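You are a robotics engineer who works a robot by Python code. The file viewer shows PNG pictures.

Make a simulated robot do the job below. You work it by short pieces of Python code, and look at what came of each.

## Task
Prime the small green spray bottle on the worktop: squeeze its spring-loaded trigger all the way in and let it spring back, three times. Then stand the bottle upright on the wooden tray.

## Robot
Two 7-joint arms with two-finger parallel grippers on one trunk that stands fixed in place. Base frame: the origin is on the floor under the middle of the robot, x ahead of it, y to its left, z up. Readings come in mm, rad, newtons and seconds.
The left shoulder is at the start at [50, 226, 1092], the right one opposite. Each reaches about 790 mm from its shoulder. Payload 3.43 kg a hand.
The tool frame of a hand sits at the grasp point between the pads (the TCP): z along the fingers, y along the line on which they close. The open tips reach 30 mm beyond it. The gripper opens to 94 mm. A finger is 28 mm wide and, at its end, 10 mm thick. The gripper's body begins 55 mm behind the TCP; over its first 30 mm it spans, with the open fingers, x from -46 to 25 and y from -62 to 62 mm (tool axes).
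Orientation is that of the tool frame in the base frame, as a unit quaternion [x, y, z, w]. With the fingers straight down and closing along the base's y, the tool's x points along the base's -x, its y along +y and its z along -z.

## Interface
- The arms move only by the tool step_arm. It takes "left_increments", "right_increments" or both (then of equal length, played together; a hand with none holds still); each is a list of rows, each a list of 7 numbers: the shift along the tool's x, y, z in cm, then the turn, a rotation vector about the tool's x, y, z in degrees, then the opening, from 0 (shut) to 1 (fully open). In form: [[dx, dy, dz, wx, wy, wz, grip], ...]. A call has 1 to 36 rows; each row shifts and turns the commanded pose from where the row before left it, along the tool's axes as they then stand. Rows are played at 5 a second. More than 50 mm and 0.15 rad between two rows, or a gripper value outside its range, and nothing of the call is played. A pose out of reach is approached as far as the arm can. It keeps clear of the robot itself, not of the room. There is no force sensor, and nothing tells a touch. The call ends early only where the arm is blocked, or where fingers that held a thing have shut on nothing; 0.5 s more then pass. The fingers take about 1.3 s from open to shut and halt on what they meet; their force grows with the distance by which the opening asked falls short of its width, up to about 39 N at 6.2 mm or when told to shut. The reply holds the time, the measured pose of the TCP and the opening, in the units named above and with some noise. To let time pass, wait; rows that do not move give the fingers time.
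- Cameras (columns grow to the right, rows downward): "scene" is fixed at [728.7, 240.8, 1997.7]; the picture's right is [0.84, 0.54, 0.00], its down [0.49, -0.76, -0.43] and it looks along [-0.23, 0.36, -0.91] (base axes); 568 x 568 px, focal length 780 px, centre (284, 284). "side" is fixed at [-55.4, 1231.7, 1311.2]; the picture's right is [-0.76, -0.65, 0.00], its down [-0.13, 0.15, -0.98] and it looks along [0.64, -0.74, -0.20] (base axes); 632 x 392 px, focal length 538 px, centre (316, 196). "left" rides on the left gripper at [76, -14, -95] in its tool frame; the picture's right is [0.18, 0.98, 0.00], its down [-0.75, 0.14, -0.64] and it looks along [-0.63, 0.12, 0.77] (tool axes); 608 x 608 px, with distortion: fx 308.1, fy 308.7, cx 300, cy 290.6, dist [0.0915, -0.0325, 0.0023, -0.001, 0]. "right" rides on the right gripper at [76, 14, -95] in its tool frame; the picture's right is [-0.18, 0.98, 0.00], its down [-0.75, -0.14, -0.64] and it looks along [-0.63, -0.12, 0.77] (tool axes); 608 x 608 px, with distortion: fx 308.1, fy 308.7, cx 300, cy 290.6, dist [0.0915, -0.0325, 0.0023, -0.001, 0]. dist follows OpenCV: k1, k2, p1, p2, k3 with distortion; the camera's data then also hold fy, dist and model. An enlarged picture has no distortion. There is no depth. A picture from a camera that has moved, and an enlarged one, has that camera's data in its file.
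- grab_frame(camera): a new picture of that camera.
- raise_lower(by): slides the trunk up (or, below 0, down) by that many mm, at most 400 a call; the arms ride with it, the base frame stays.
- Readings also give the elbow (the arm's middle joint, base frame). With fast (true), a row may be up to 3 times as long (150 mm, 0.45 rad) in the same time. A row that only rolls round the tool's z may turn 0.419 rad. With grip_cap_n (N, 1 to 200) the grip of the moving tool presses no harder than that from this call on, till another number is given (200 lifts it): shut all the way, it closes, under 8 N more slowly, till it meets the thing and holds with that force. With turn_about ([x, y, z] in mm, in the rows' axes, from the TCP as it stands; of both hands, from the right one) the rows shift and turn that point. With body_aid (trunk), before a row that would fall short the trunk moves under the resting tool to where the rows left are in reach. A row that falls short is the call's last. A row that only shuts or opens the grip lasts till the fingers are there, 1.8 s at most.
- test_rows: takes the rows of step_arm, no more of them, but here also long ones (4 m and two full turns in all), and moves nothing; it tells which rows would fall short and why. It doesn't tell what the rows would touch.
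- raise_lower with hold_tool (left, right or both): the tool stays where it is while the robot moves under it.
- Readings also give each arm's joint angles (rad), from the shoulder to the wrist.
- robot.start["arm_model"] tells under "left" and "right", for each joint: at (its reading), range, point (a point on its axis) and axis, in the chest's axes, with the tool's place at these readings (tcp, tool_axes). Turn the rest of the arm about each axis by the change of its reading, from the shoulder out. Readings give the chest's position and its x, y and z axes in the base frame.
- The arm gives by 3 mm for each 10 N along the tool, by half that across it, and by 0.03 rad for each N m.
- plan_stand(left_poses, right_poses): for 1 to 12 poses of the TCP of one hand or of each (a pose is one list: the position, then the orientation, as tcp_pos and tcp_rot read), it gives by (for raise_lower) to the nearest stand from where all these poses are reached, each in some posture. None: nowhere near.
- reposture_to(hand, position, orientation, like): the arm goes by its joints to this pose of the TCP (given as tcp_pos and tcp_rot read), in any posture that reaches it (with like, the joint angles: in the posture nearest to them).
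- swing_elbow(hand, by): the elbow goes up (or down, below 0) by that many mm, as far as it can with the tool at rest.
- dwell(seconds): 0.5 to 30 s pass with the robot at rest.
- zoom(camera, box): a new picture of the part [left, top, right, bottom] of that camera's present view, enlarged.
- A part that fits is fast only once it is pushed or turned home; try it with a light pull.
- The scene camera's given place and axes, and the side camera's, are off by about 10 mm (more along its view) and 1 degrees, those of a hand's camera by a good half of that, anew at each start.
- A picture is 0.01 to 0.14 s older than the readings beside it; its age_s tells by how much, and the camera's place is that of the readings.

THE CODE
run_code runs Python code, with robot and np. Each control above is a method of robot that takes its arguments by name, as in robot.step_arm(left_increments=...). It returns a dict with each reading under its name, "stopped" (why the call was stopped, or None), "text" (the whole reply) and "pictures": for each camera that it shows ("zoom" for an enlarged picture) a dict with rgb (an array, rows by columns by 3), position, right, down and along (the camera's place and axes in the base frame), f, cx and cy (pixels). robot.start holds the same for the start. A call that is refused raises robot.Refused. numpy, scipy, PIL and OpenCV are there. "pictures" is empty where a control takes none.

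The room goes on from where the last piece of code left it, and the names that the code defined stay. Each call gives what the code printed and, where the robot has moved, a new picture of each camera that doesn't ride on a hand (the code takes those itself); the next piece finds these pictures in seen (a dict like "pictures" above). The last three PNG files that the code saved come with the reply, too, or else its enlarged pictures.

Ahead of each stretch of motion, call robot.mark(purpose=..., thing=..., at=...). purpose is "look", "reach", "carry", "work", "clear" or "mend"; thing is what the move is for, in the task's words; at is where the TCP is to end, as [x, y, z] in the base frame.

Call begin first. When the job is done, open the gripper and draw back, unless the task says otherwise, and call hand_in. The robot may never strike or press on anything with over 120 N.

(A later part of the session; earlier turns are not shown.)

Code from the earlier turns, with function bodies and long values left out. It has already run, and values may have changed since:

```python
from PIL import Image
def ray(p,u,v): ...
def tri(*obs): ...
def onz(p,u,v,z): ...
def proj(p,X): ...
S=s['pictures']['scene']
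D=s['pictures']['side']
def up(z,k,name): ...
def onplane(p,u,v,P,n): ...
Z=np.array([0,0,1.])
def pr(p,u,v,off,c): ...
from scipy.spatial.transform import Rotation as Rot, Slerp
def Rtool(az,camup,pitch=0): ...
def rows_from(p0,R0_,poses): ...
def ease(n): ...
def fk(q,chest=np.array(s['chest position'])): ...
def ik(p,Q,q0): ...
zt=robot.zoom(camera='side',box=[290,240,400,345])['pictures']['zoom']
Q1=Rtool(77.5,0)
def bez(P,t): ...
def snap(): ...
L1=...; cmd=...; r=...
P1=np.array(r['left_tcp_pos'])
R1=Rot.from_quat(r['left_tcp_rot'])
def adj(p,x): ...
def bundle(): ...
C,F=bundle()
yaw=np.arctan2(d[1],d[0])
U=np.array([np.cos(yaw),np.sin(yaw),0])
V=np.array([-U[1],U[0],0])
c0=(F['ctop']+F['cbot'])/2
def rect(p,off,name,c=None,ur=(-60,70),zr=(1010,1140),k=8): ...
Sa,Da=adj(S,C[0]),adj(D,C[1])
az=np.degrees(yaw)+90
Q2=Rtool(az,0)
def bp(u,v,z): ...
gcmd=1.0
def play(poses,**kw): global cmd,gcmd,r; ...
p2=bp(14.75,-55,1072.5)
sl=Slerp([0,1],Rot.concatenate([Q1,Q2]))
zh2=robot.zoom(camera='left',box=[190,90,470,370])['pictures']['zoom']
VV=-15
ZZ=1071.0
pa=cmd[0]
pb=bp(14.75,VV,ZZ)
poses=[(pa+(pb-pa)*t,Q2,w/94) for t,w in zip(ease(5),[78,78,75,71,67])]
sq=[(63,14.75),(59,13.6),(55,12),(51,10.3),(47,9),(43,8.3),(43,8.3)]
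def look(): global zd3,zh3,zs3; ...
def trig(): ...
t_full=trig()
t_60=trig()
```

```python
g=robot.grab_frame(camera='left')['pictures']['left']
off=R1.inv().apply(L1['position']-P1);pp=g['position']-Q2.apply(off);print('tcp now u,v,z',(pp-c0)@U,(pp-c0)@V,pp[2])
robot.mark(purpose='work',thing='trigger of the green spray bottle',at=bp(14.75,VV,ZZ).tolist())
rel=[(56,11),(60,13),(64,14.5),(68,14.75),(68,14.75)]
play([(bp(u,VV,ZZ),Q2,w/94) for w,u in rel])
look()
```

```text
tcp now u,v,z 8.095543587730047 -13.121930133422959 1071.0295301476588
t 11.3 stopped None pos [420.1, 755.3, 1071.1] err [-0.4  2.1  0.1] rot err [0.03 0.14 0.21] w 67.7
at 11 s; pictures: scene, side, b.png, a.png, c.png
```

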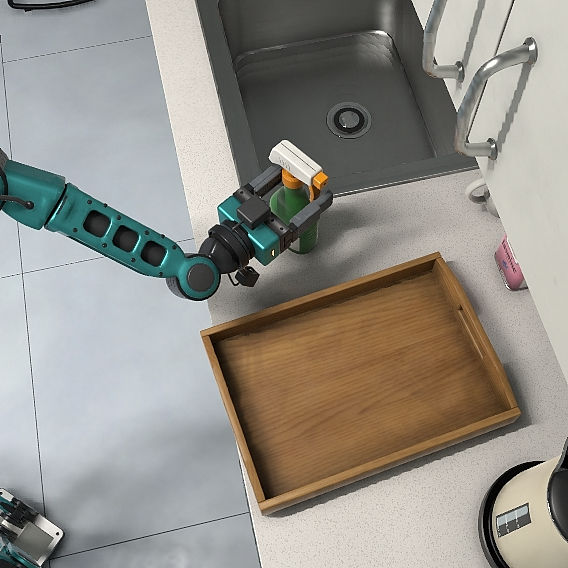

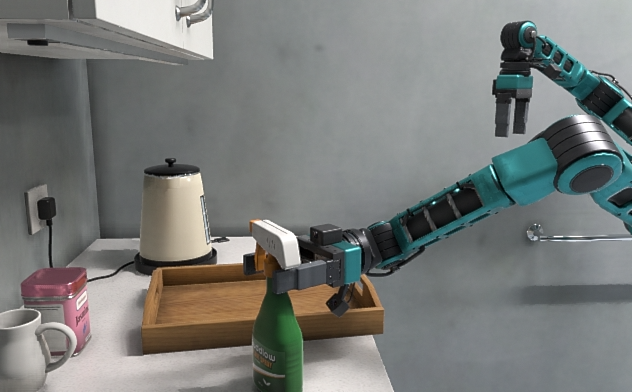

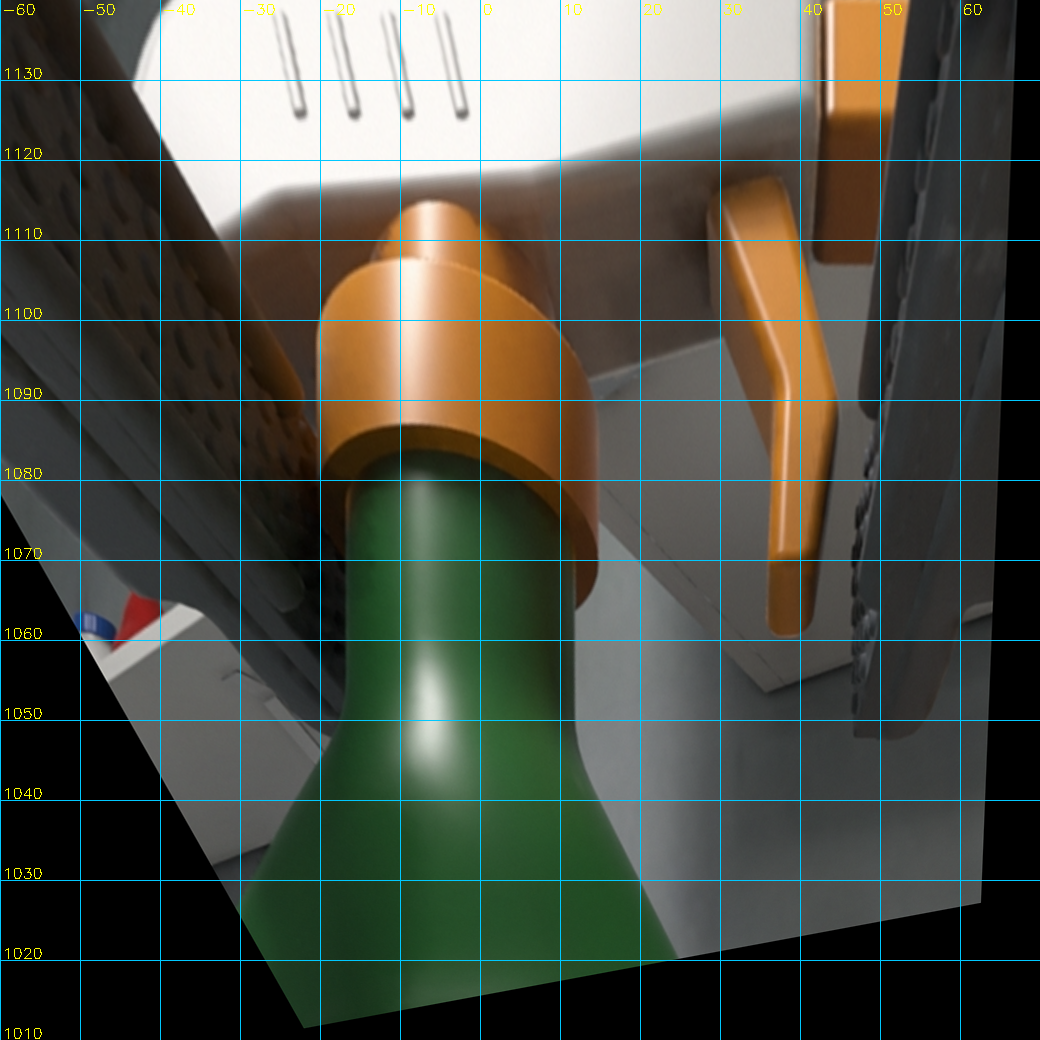

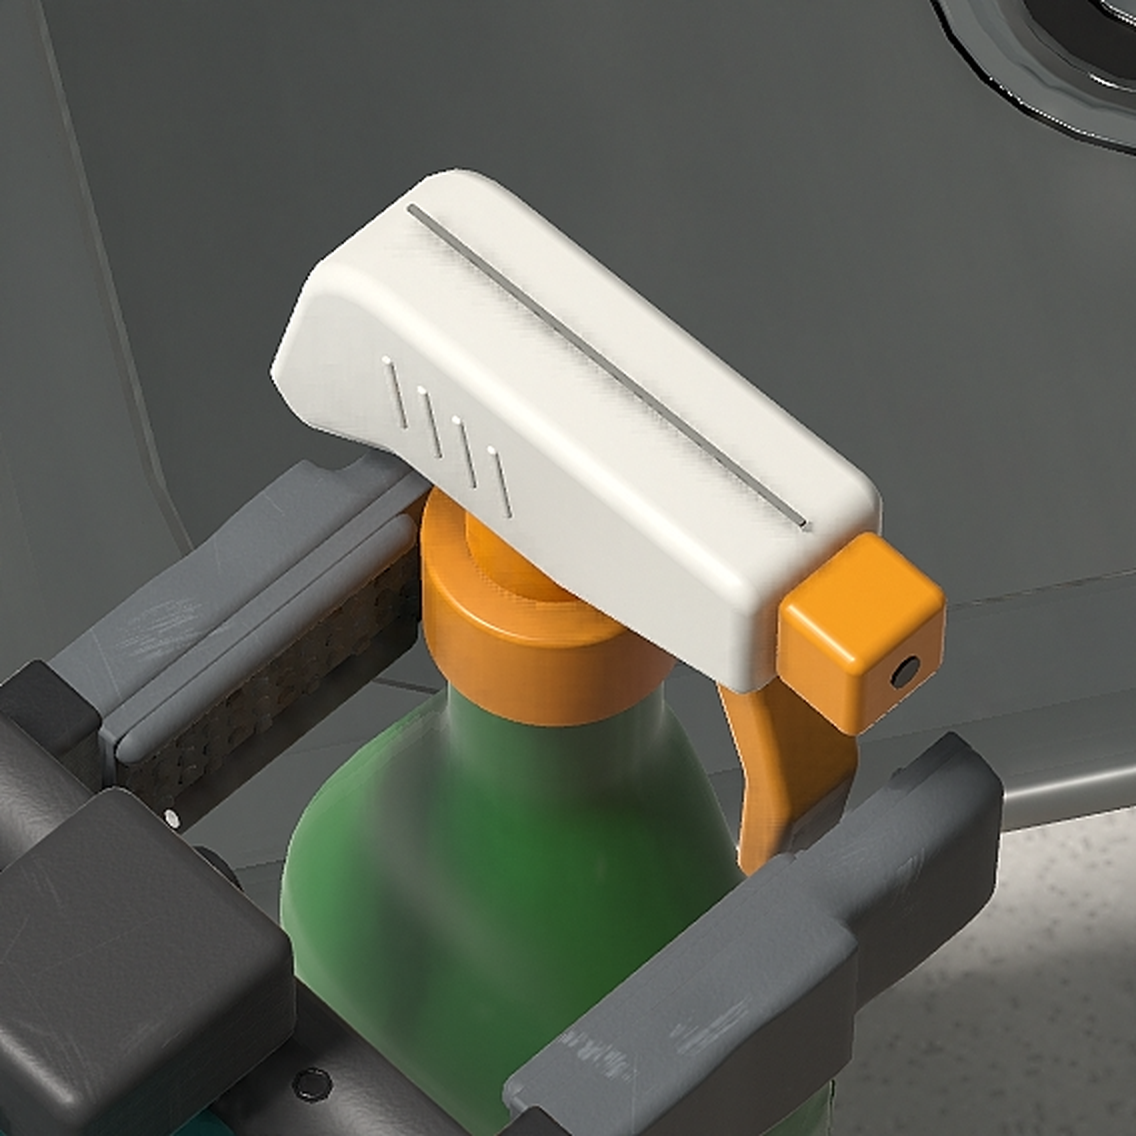

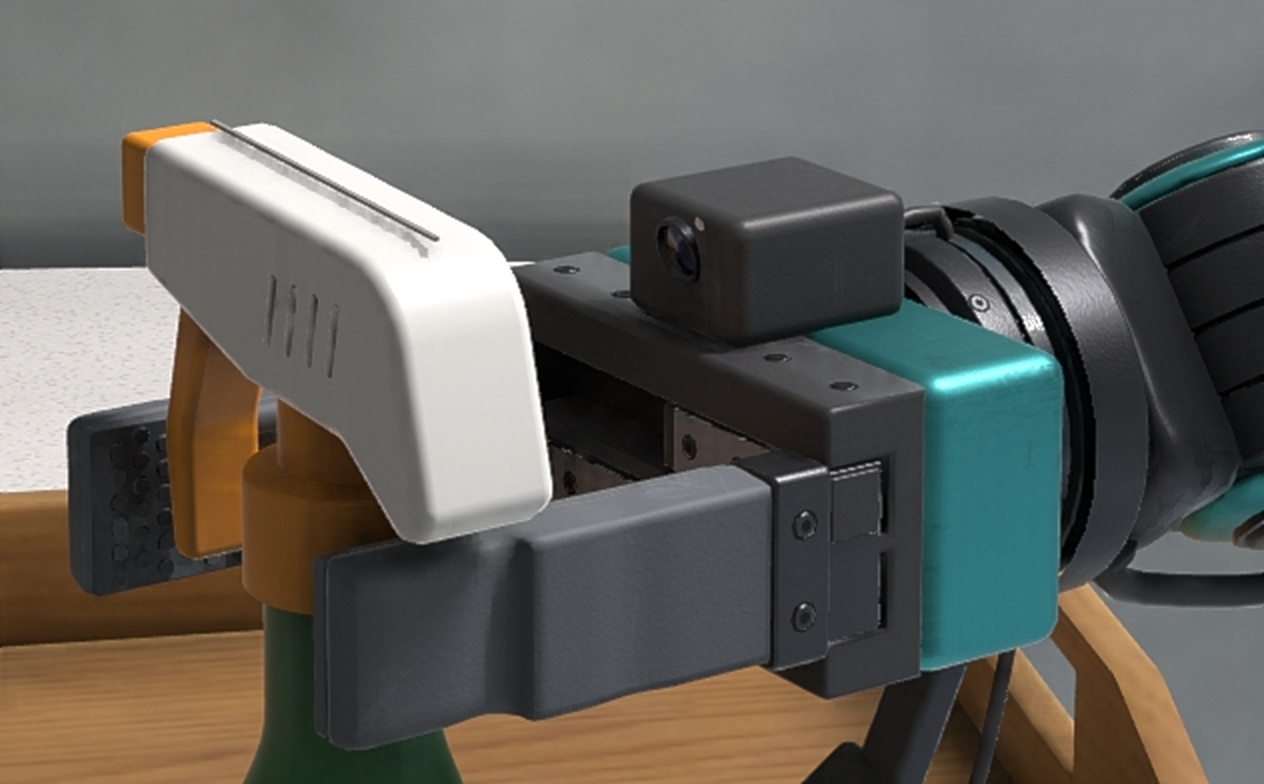

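```python
ims=[]
sq=[(64,13.2),(59,12.2),(54,10.2),(49,8.5),(43,8),(43,8)]
rel=[(52,8.6),(57,10.4),(62,12.4),(68,13.2),(68,13.2)]
for k in (2,3):
    robot.mark(purpose='work',thing='trigger of the green spray bottle',at=bp(8,VV,ZZ).tolist())
    play([(bp(u,VV,ZZ),Q2,w/94) for w,u in sq]);ims.append(trig())
    if r['stopped'] or not 51<r['left_grip_width']<53.3:print('unexpected');break
    robot.mark(purpose='work',thing='trigger of the green spray bottle',at=bp(13.2,VV,ZZ).tolist())
    play([(bp(u,VV,ZZ),Q2,w/94) for w,u in rel]);ims.append(trig())
    if r['stopped']:break
look()
while len(ims)<4:ims.append(ims[0]*0)
Image.fromarray(np.vstack([np.hstack(ims[:2]),np.hstack(ims[2:])])).save('a.png')
```

```text
t 13.2 stopped None pos [415.6, 757.6, 1071.1] err [1.6 2.8 0.1] rot err [ 0.14 -0.03 -0.23] w 52.6
t 14.7 stopped None pos [418.7, 754.9, 1070.4] err [-0.3  1.3 -0.6] rot err [-0.03  0.06  0.05] w 68.5
t 16.8 stopped None pos [414.3, 756.7, 1070.8] err [ 0.3  1.9 -0.2] rot err [ 0.26  0.34 -0.04] w 52.3
t 18.2 stopped None pos [419.1, 755.4, 1071.1] err [0.1 1.8 0.1] rot err [-0.03 -0.14  0.31] w 68.1
at 18 s; pictures: scene, side, b.png, c.png, a.png
```

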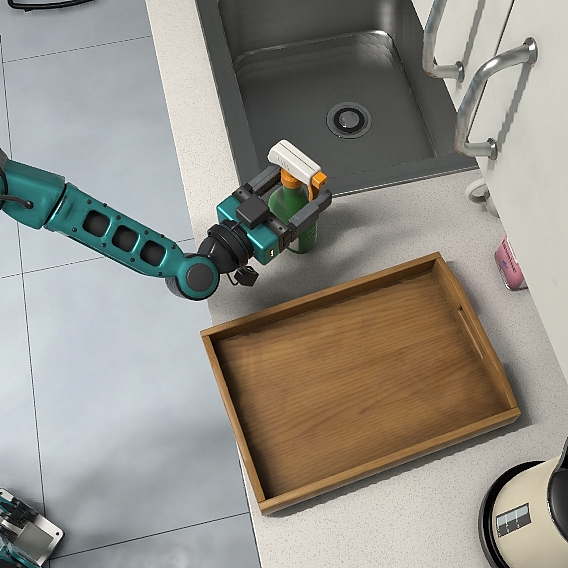

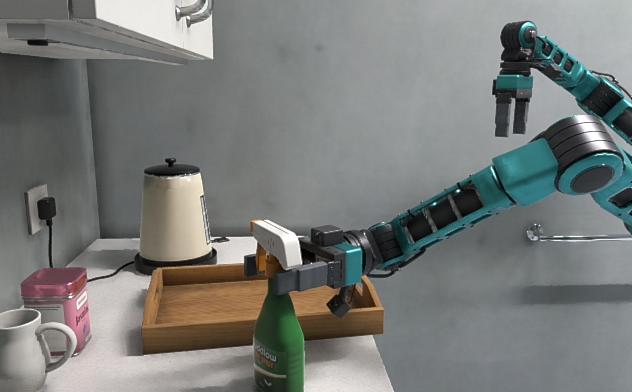

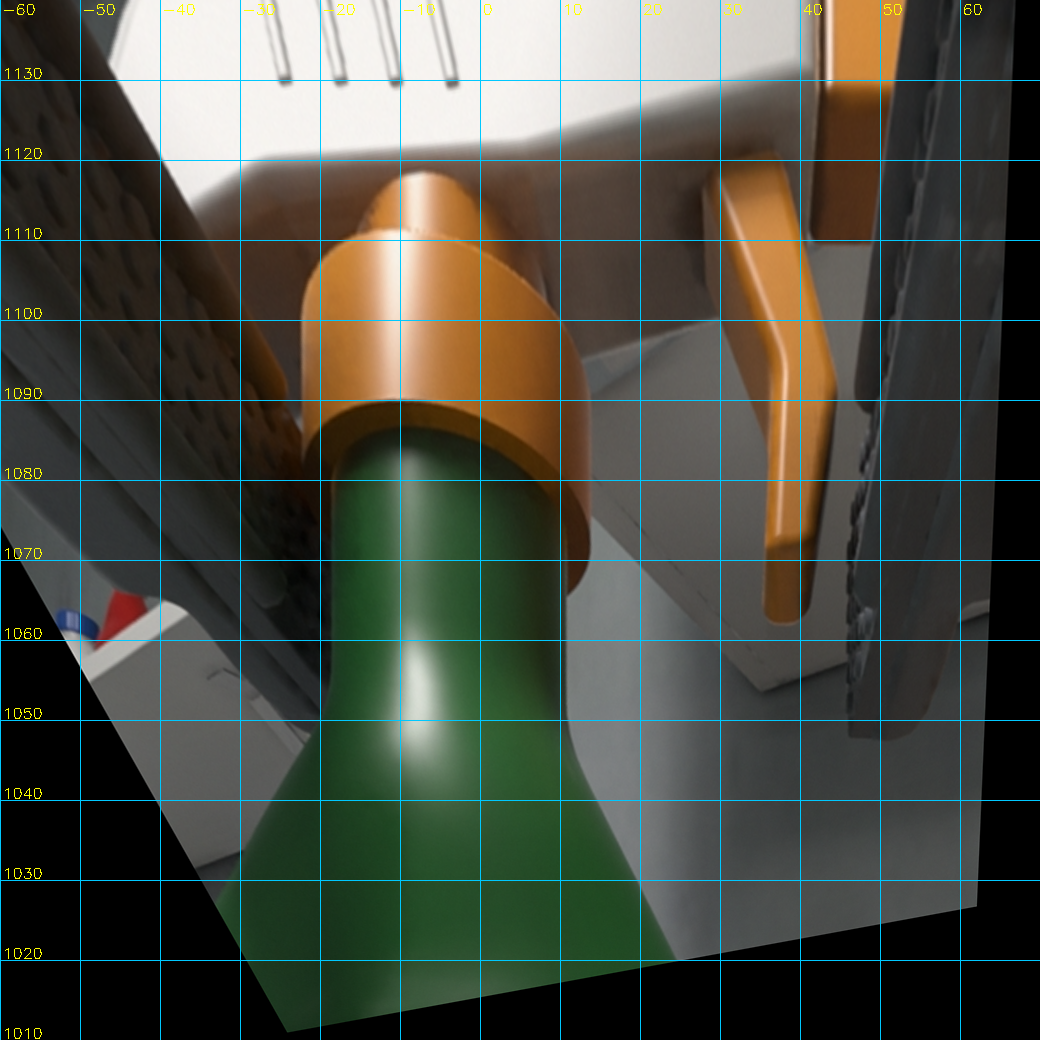

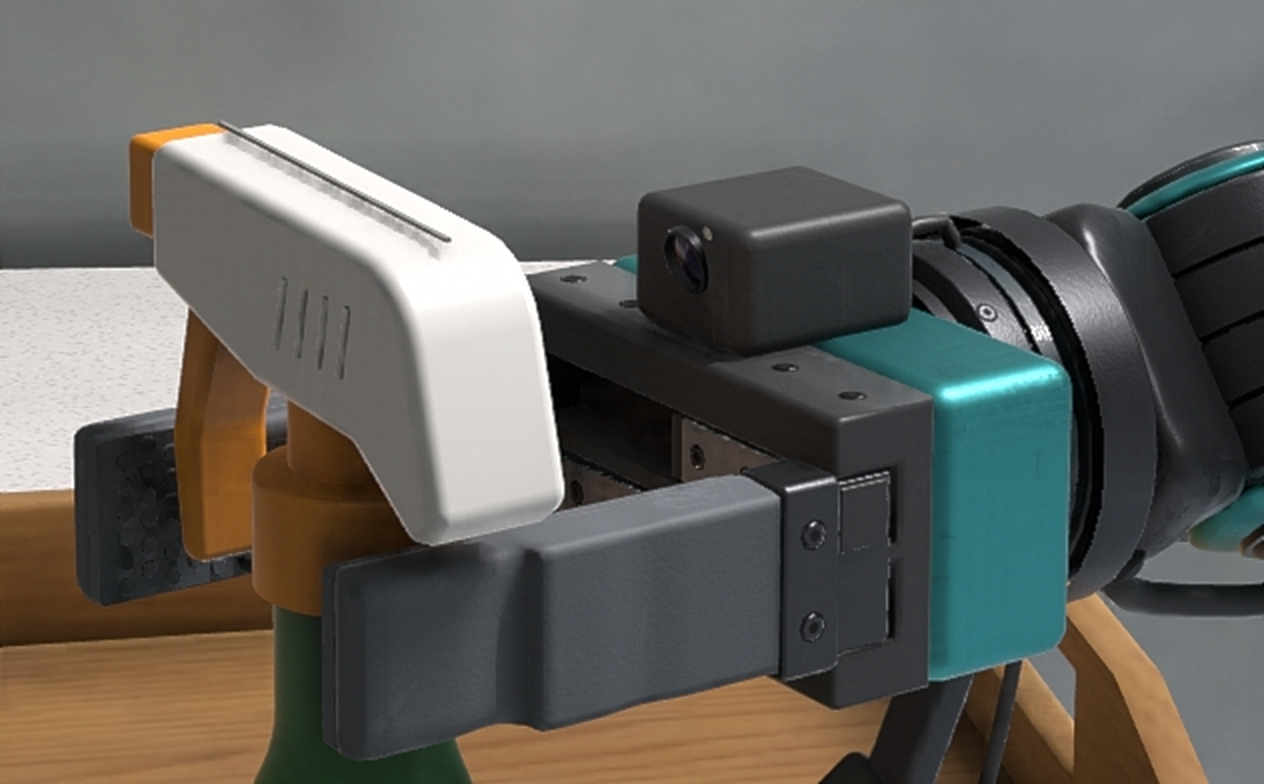

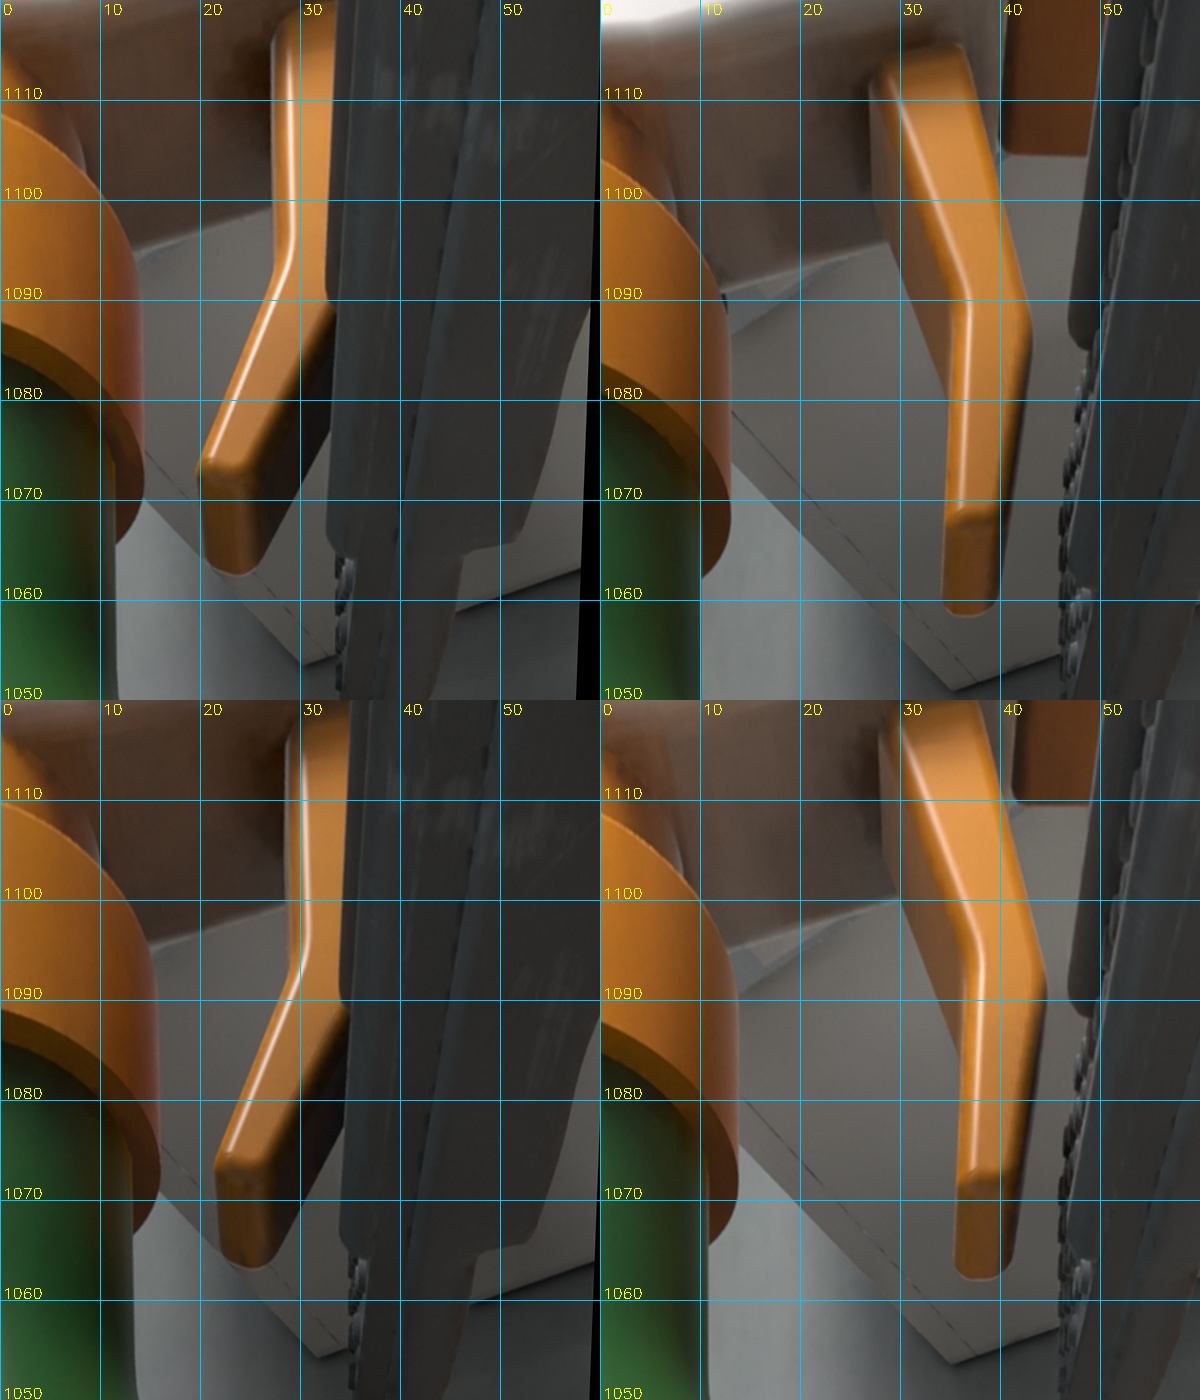

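```python
ta=up(robot.zoom(camera='side',box=[130,250,290,360])['pictures']['zoom'],2,'a.png')
tb=up(zt,2,'b.png')
tc=up(robot.zoom(camera='scene',box=[245,125,345,225])['pictures']['zoom'],2,'c.png')
```

```text
at 18 s; pictures: a.png, b.png, c.png
```

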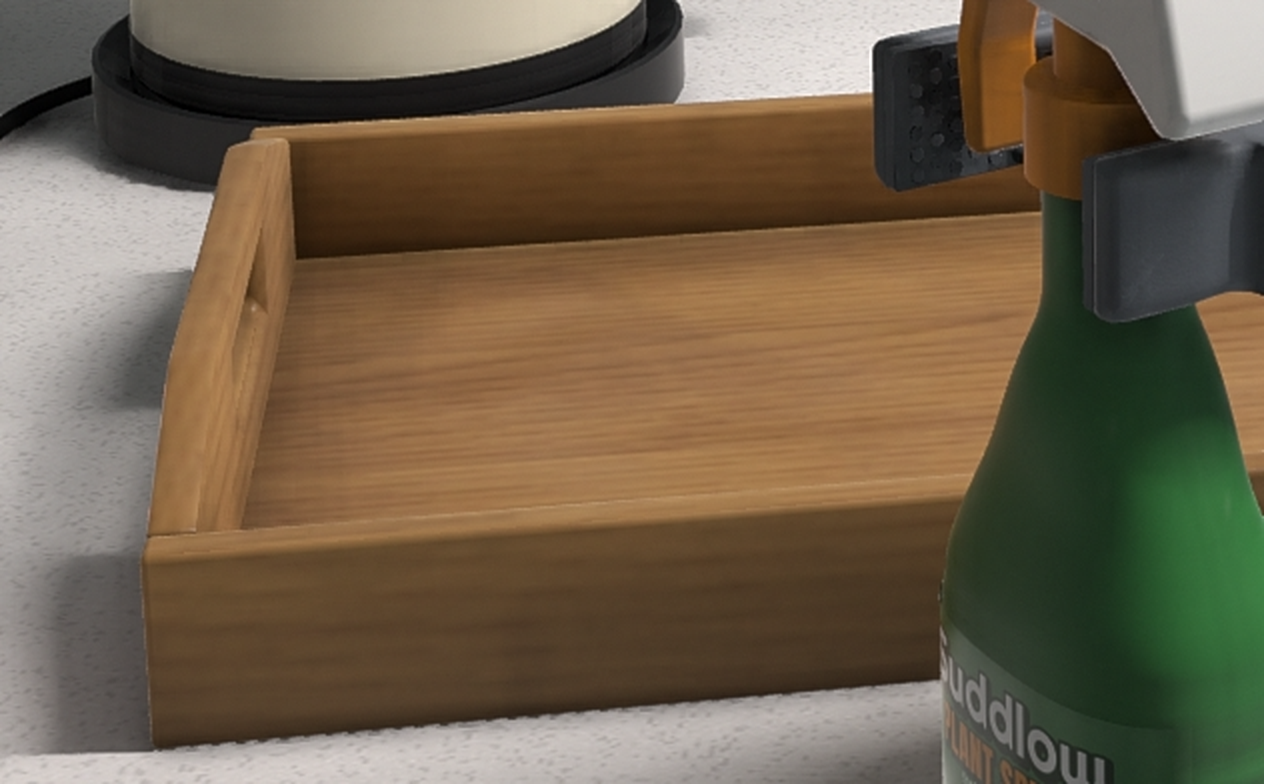

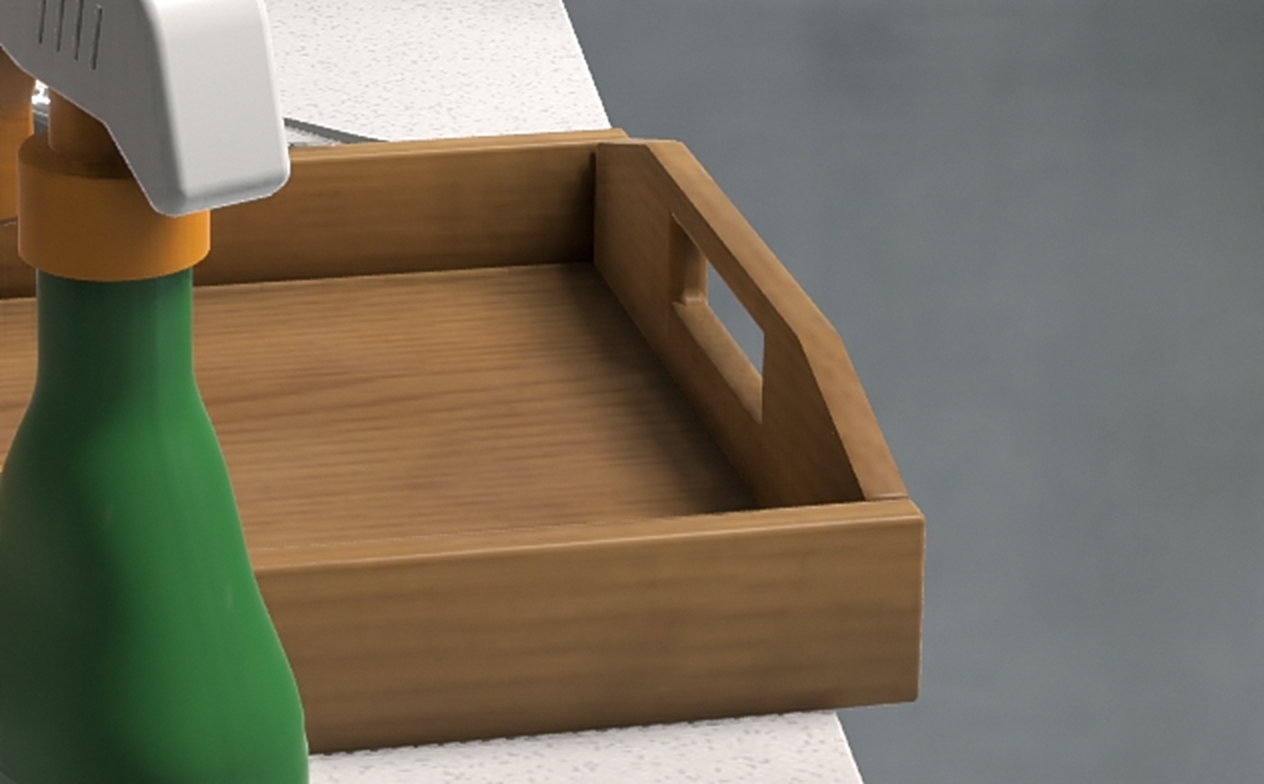

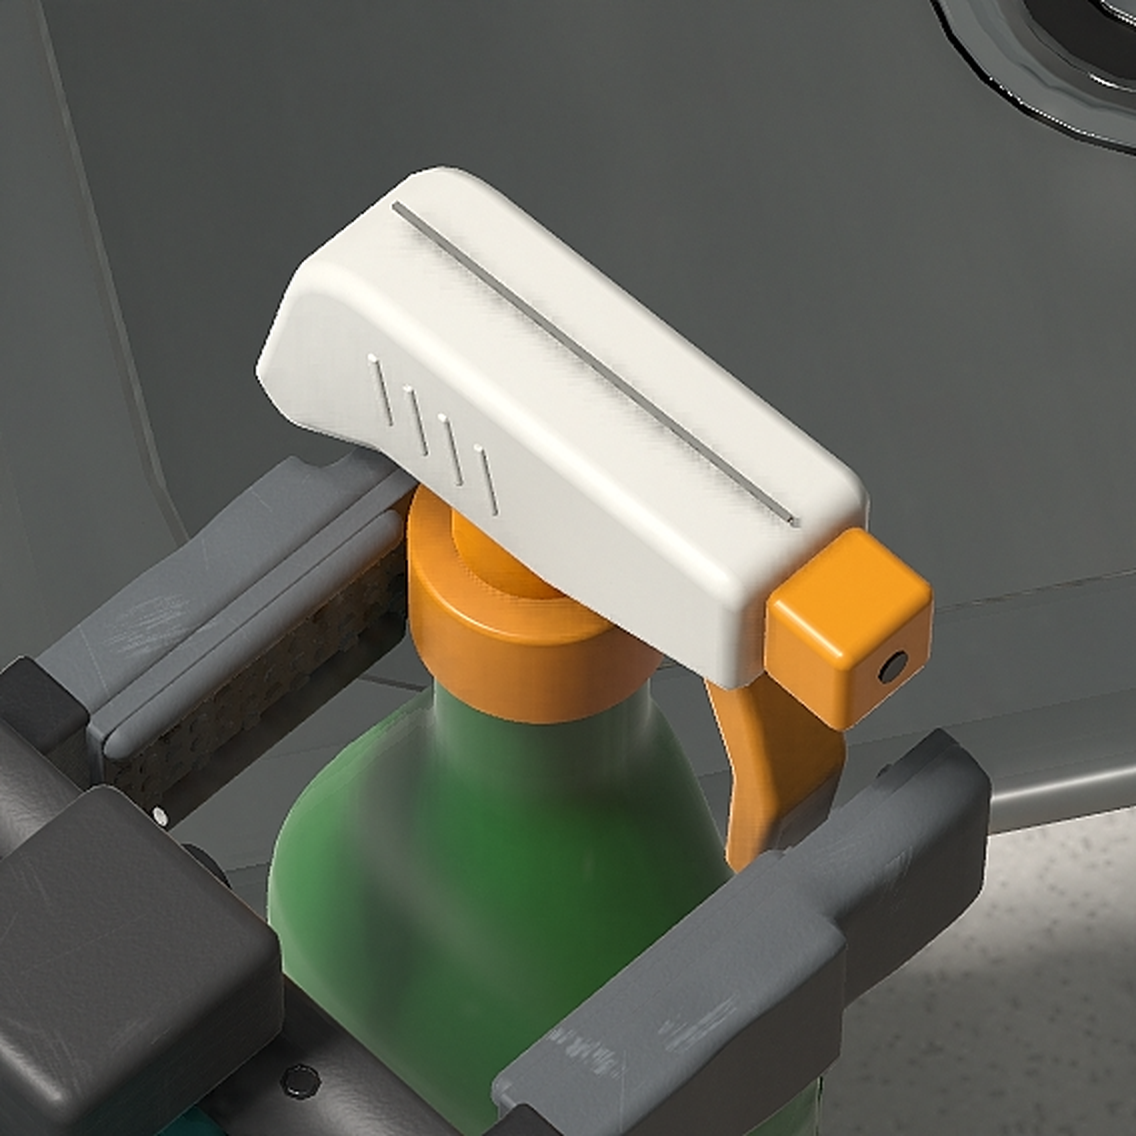

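```python
def vert(p,top,bot,zt_):
    X=onz(p,*top,zt_);o,d=ray(p,*bot);Y=o+d*np.hypot(*(X-o)[:2])/np.hypot(*d[:2]);return X,round(zt_-Y[2],1)
A,B=adj(ta,C[1]),adj(tb,C[1])
print('outer',vert(A,(146,553),(156,750),957),vert(B,(921,515),(916,702),957))
print('inner',vert(A,(289,137),(296,259),957),vert(B,(597,141),(595,262),957))
T=adj(tc,C[0]);D3=adj(zd3,C[1])
nb,e1=tri((T,395,205),(D3,449,238));nf,e2=tri((T,793,520),(D3,221,123))
for a,b in((nb,F['ridgeb']),(nf,F['ridgef'])):print((a-b)@U,(a-b)@V,(a-b)[2])
cor=np.array([[391.2,545.6],[622.5,841.6],[829,679.5],[598.5,383.4]]);ctr=cor.mean(0);print(ctr)
e=np.r_[cor[1]-cor[0],0];e/=np.linalg.norm(e)
print('handle top',onplane(B,835,330,np.r_[cor[0],0],e),np.degrees(np.arctan2(e[1],e[0])))
Q3=Rtool(52,0);V3=Q3.apply([0,0,1])
Pl=np.r_[ctr,1076]-V3*14
ps=[(bp(-4,VV,1048),Q2,.5),(bp(-4,VV,1140),Q2,.5),(Pl+[0,0,65],Q3,.5),(Pl,Q3,.5),(Pl-V3*130+[0,0,40],Q3,.5)]
print(robot.test_rows(left_increments=rows_from(*cmd,ps))['text'])
```

```text
outer (array([618.9, 843.9, 957. ]), np.float64(44.7)) (array([386.5, 550.5, 957. ]), np.float64(43.7))
inner (array([814.1, 679.7, 957. ]), np.float64(35.2)) (array([593.1, 401. , 957. ]), np.float64(35.3))
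-3.710714189114693 -1.3900911437712422 0.1952762885039192
-3.785726833679175 -0.7023009247134213 0.1329438286823006
[610.3   612.525]
handle top [439.00648687 508.24310671 973.26868129] 51.99525797036467
every row is in reach
at 18 s; pictures: scene, side
```

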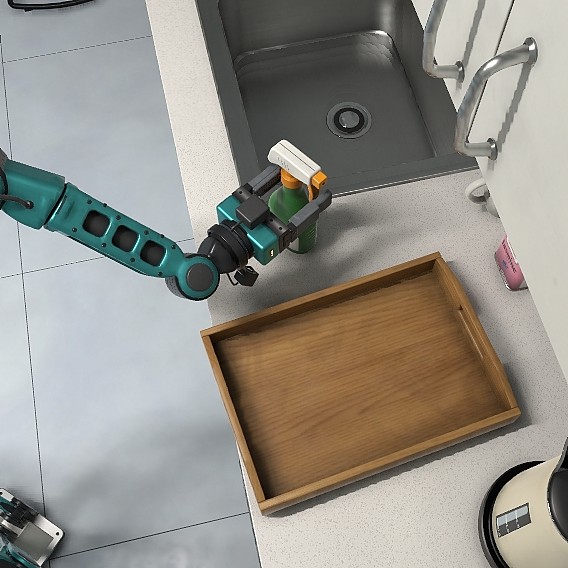

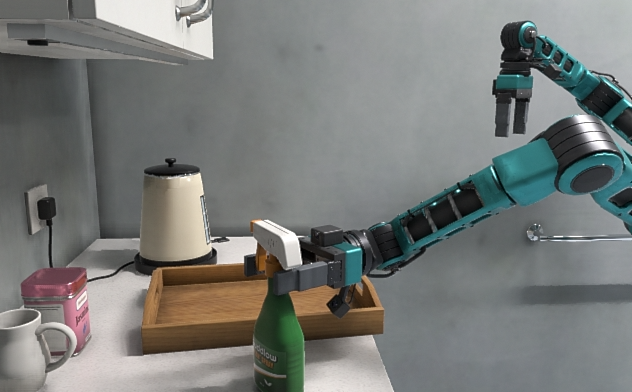

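```python
u0=-3.75
seq=[(10.8,-15.5,1066,68),(9.5,-16.5,1056,68),(7,-17.5,1048,68),(2,-18,1047,57),(-2.5,-18,1047.5,47),(u0,-18,1050,43),(u0,-18,1057,39.5),(u0,-18,1064,39.5),(u0,-18,1068,39.5),(u0,-18,1068,34),(u0,-18,1068,24)]
robot.mark(purpose='reach',thing='green spray bottle',at=bp(u0,-18,1068).tolist())
play([(bp(u,v,z),Q2,w/94) for u,v,z,w in seq])
look()
```

```text
t 21.0 stopped None pos [401.9, 757.6, 1068.4] err [0.1 2.8 0.4] rot err [ 0.08  0.15 -0.19] w 32.4
at 21 s; pictures: scene, side, b.png, a.png, c.png
```

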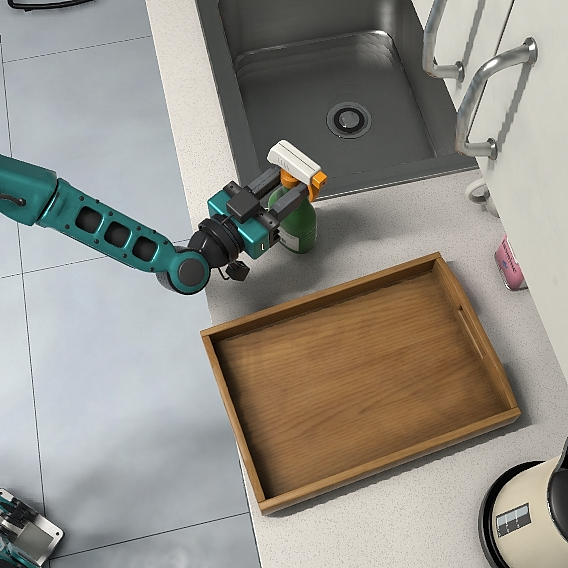

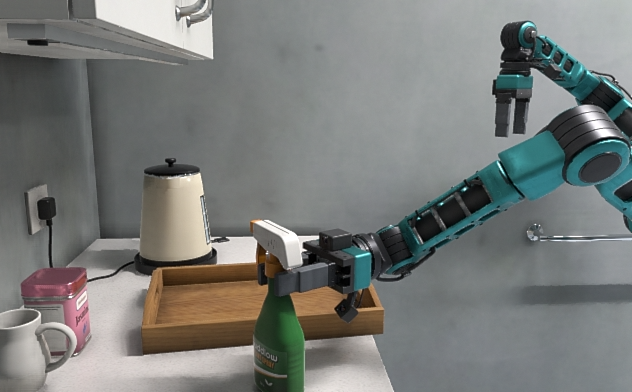

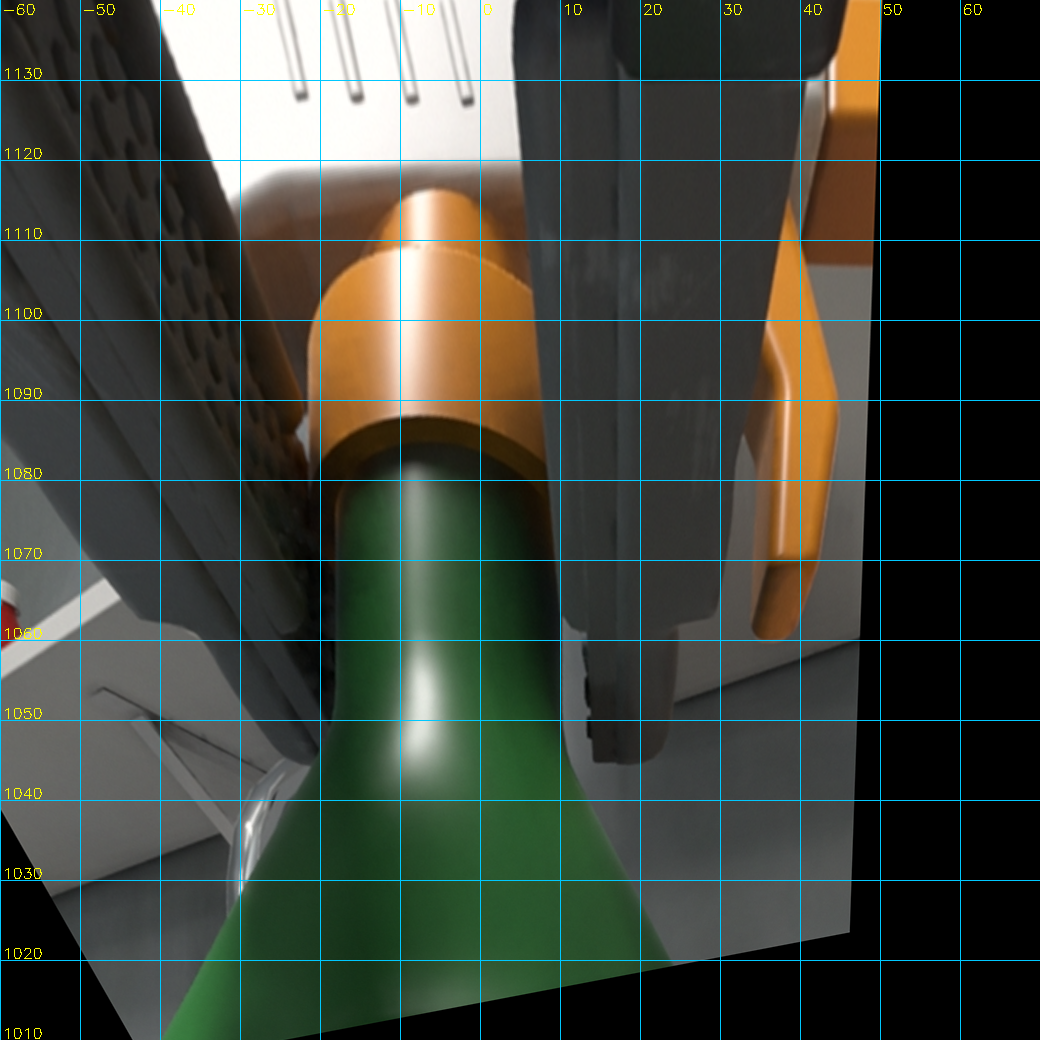

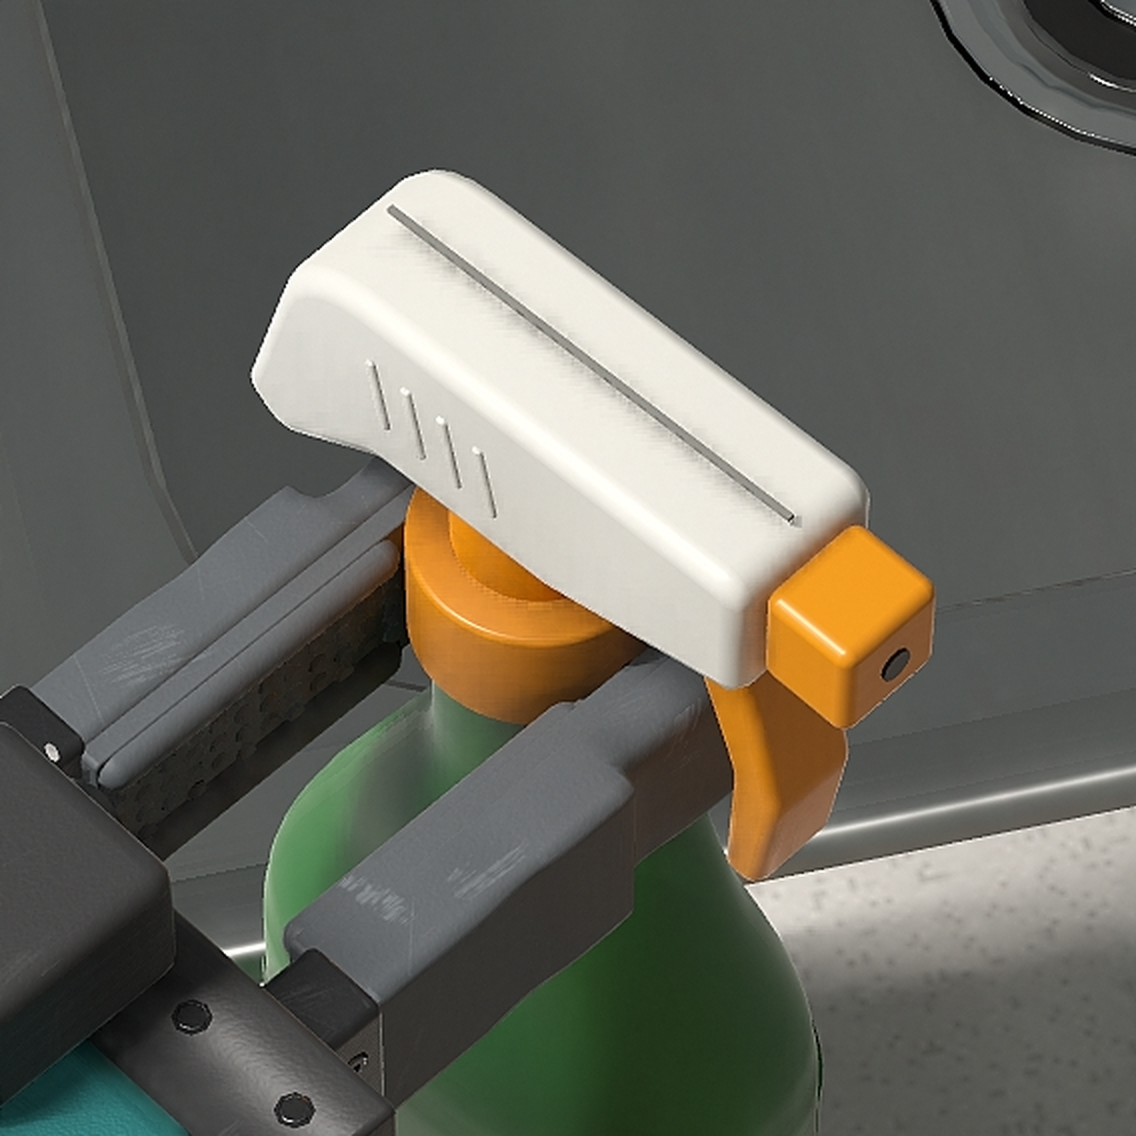

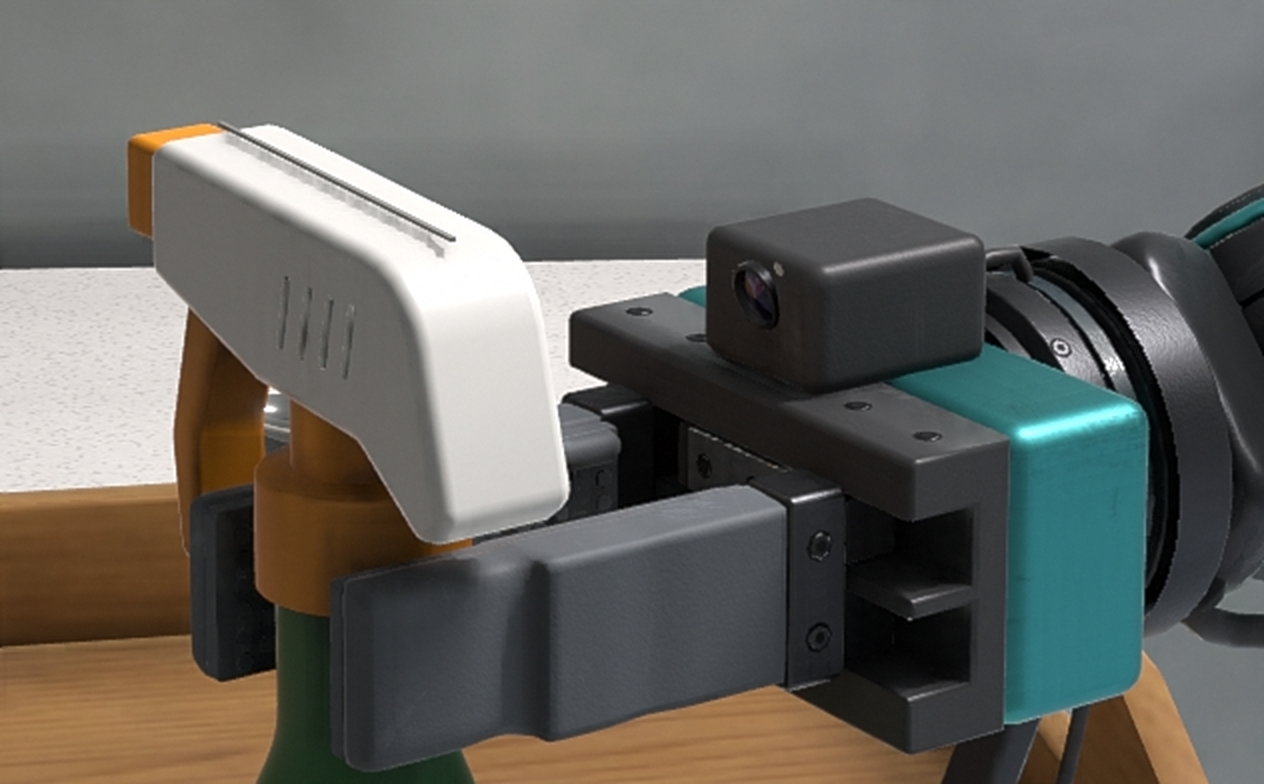

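```python
ref=zh3['rgb'].copy()
Q3=Rtool(55,0);V3=Q3.apply([0,0,1])
Pl=np.r_[ctr,1068+9]-V3*16
pa=cmd[0];pe=Pl+[0,0,10];sl=Slerp([0,1],Rot.concatenate([Q2,Q3]))
n=20;tt=np.arange(1,n+1)/n;tt=0.3*tt+0.7*tt*tt*(3-2*tt)
poses=[(bez([pa,pa+[0,0,112],pe+[0,0,92],pe],t),sl(min(1,t*t*(3-2*t))),24/94) for t in tt]
t=robot.test_rows(left_increments=rows_from(*cmd,poses))['text'];print(t)
if 'every row' in t:
    robot.mark(purpose='carry',thing='green spray bottle',at=Pl.tolist())
    play(poses)
    now=robot.zoom(camera='left',box=[190,150,470,430])['pictures']['zoom']['rgb']
    Image.fromarray(np.hstack([ref,now])).save('a.png')
    ze=up(robot.zoom(camera='side',box=[180,185,360,325])['pictures']['zoom'],2,'b.png')
```

```text
every row is in reach
t 25.7 stopped None pos [601.1, 601.0, 1085.5] err [-0.   1.6 -1.5] rot err [0.09 0.07 0.04] w 32.4
at 26 s; pictures: scene, side, a.png, b.png
```

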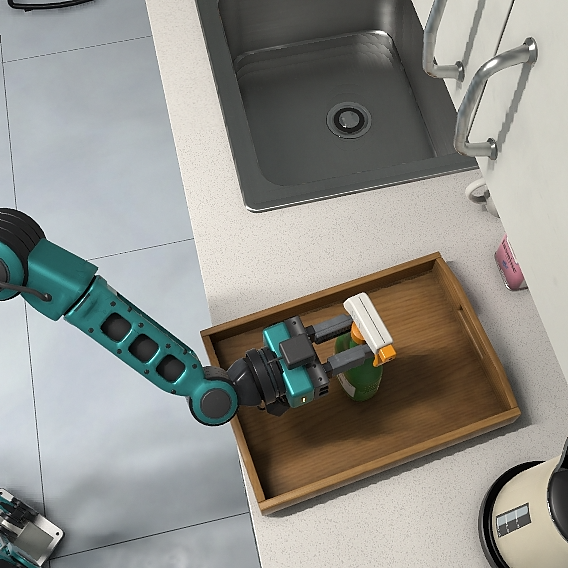

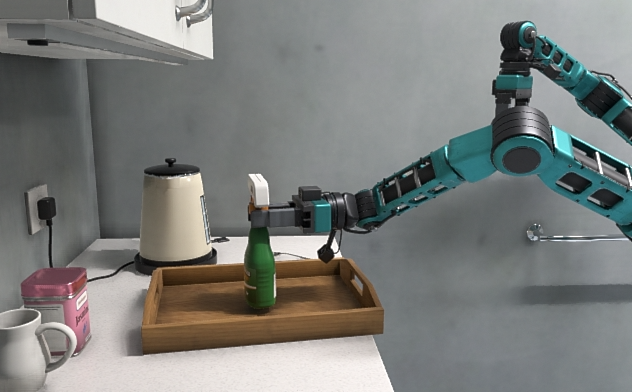

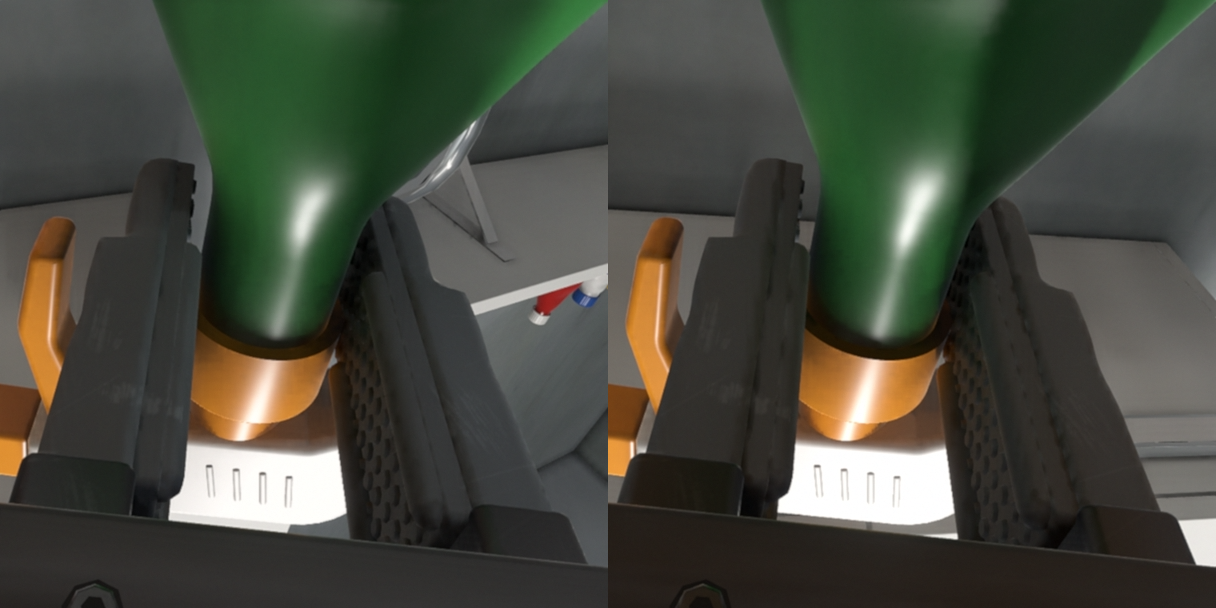

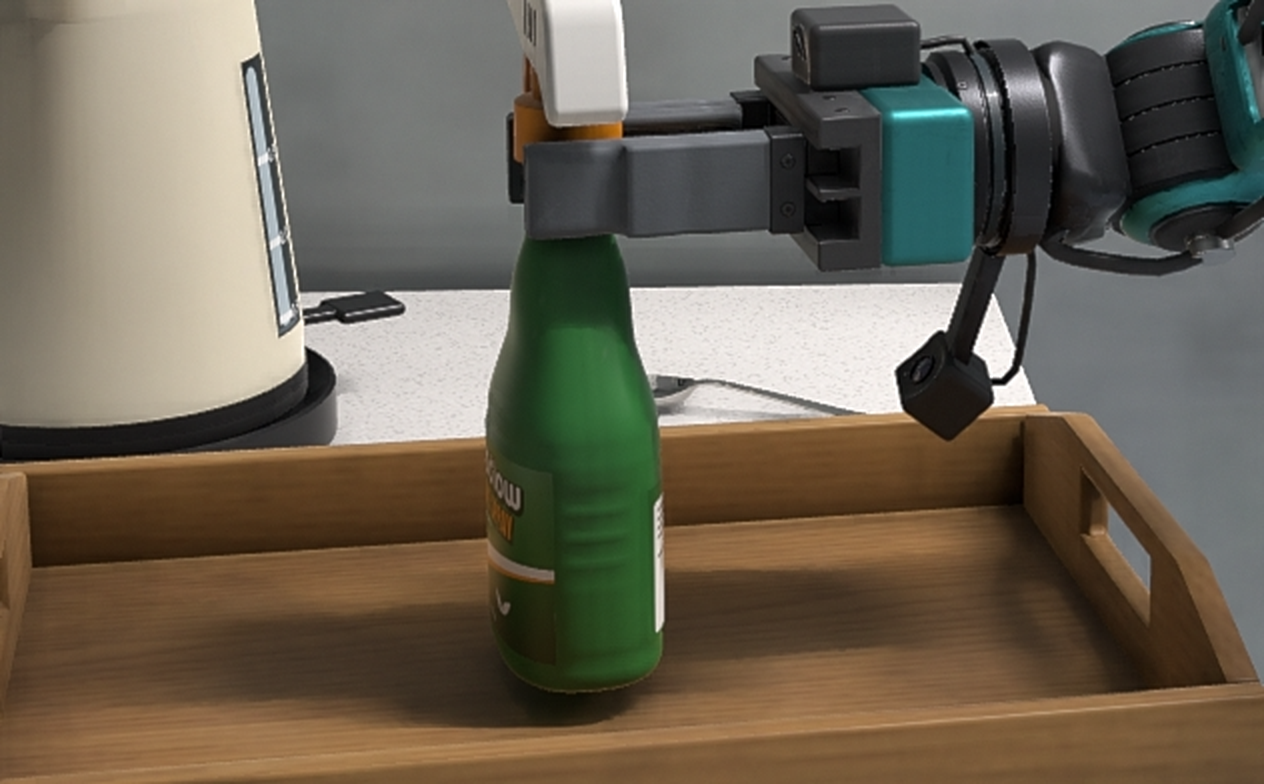

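```python
robot.mark(purpose='carry',thing='green spray bottle',at=Pl.tolist())
play([(Pl+[0,0,h],Q3,24/94) for h in (5.5,2,0.3,-0.5)])
up(robot.zoom(camera='side',box=[180,185,360,325])['pictures']['zoom'],2,'a.png')
if not r['stopped']:
    robot.mark(purpose='clear',thing='green spray bottle',at=Pl.tolist())
    play([(cmd[0],Q3,34/94),(cmd[0],Q3,41/94)])
    now=robot.zoom(camera='left',box=[190,150,470,430])['pictures']['zoom']['rgb']
    Image.fromarray(np.hstack([ref,now])).save('c.png')
    ze=up(robot.zoom(camera='side',box=[180,185,360,325])['pictures']['zoom'],2,'b.png')
```

```text
t 26.7 stopped None pos [602.6, 600.2, 1076.6] err [1.5 0.8 0.1] rot err [-0.05  0.07  0.04] w 32.4
t 28.2 stopped None pos [602.0, 601.1, 1075.9] err [ 0.9  1.7 -0.6] rot err [0.06 0.   0.  ] w 40.5
at 28 s; pictures: scene, side, a.png, c.png, b.png
```

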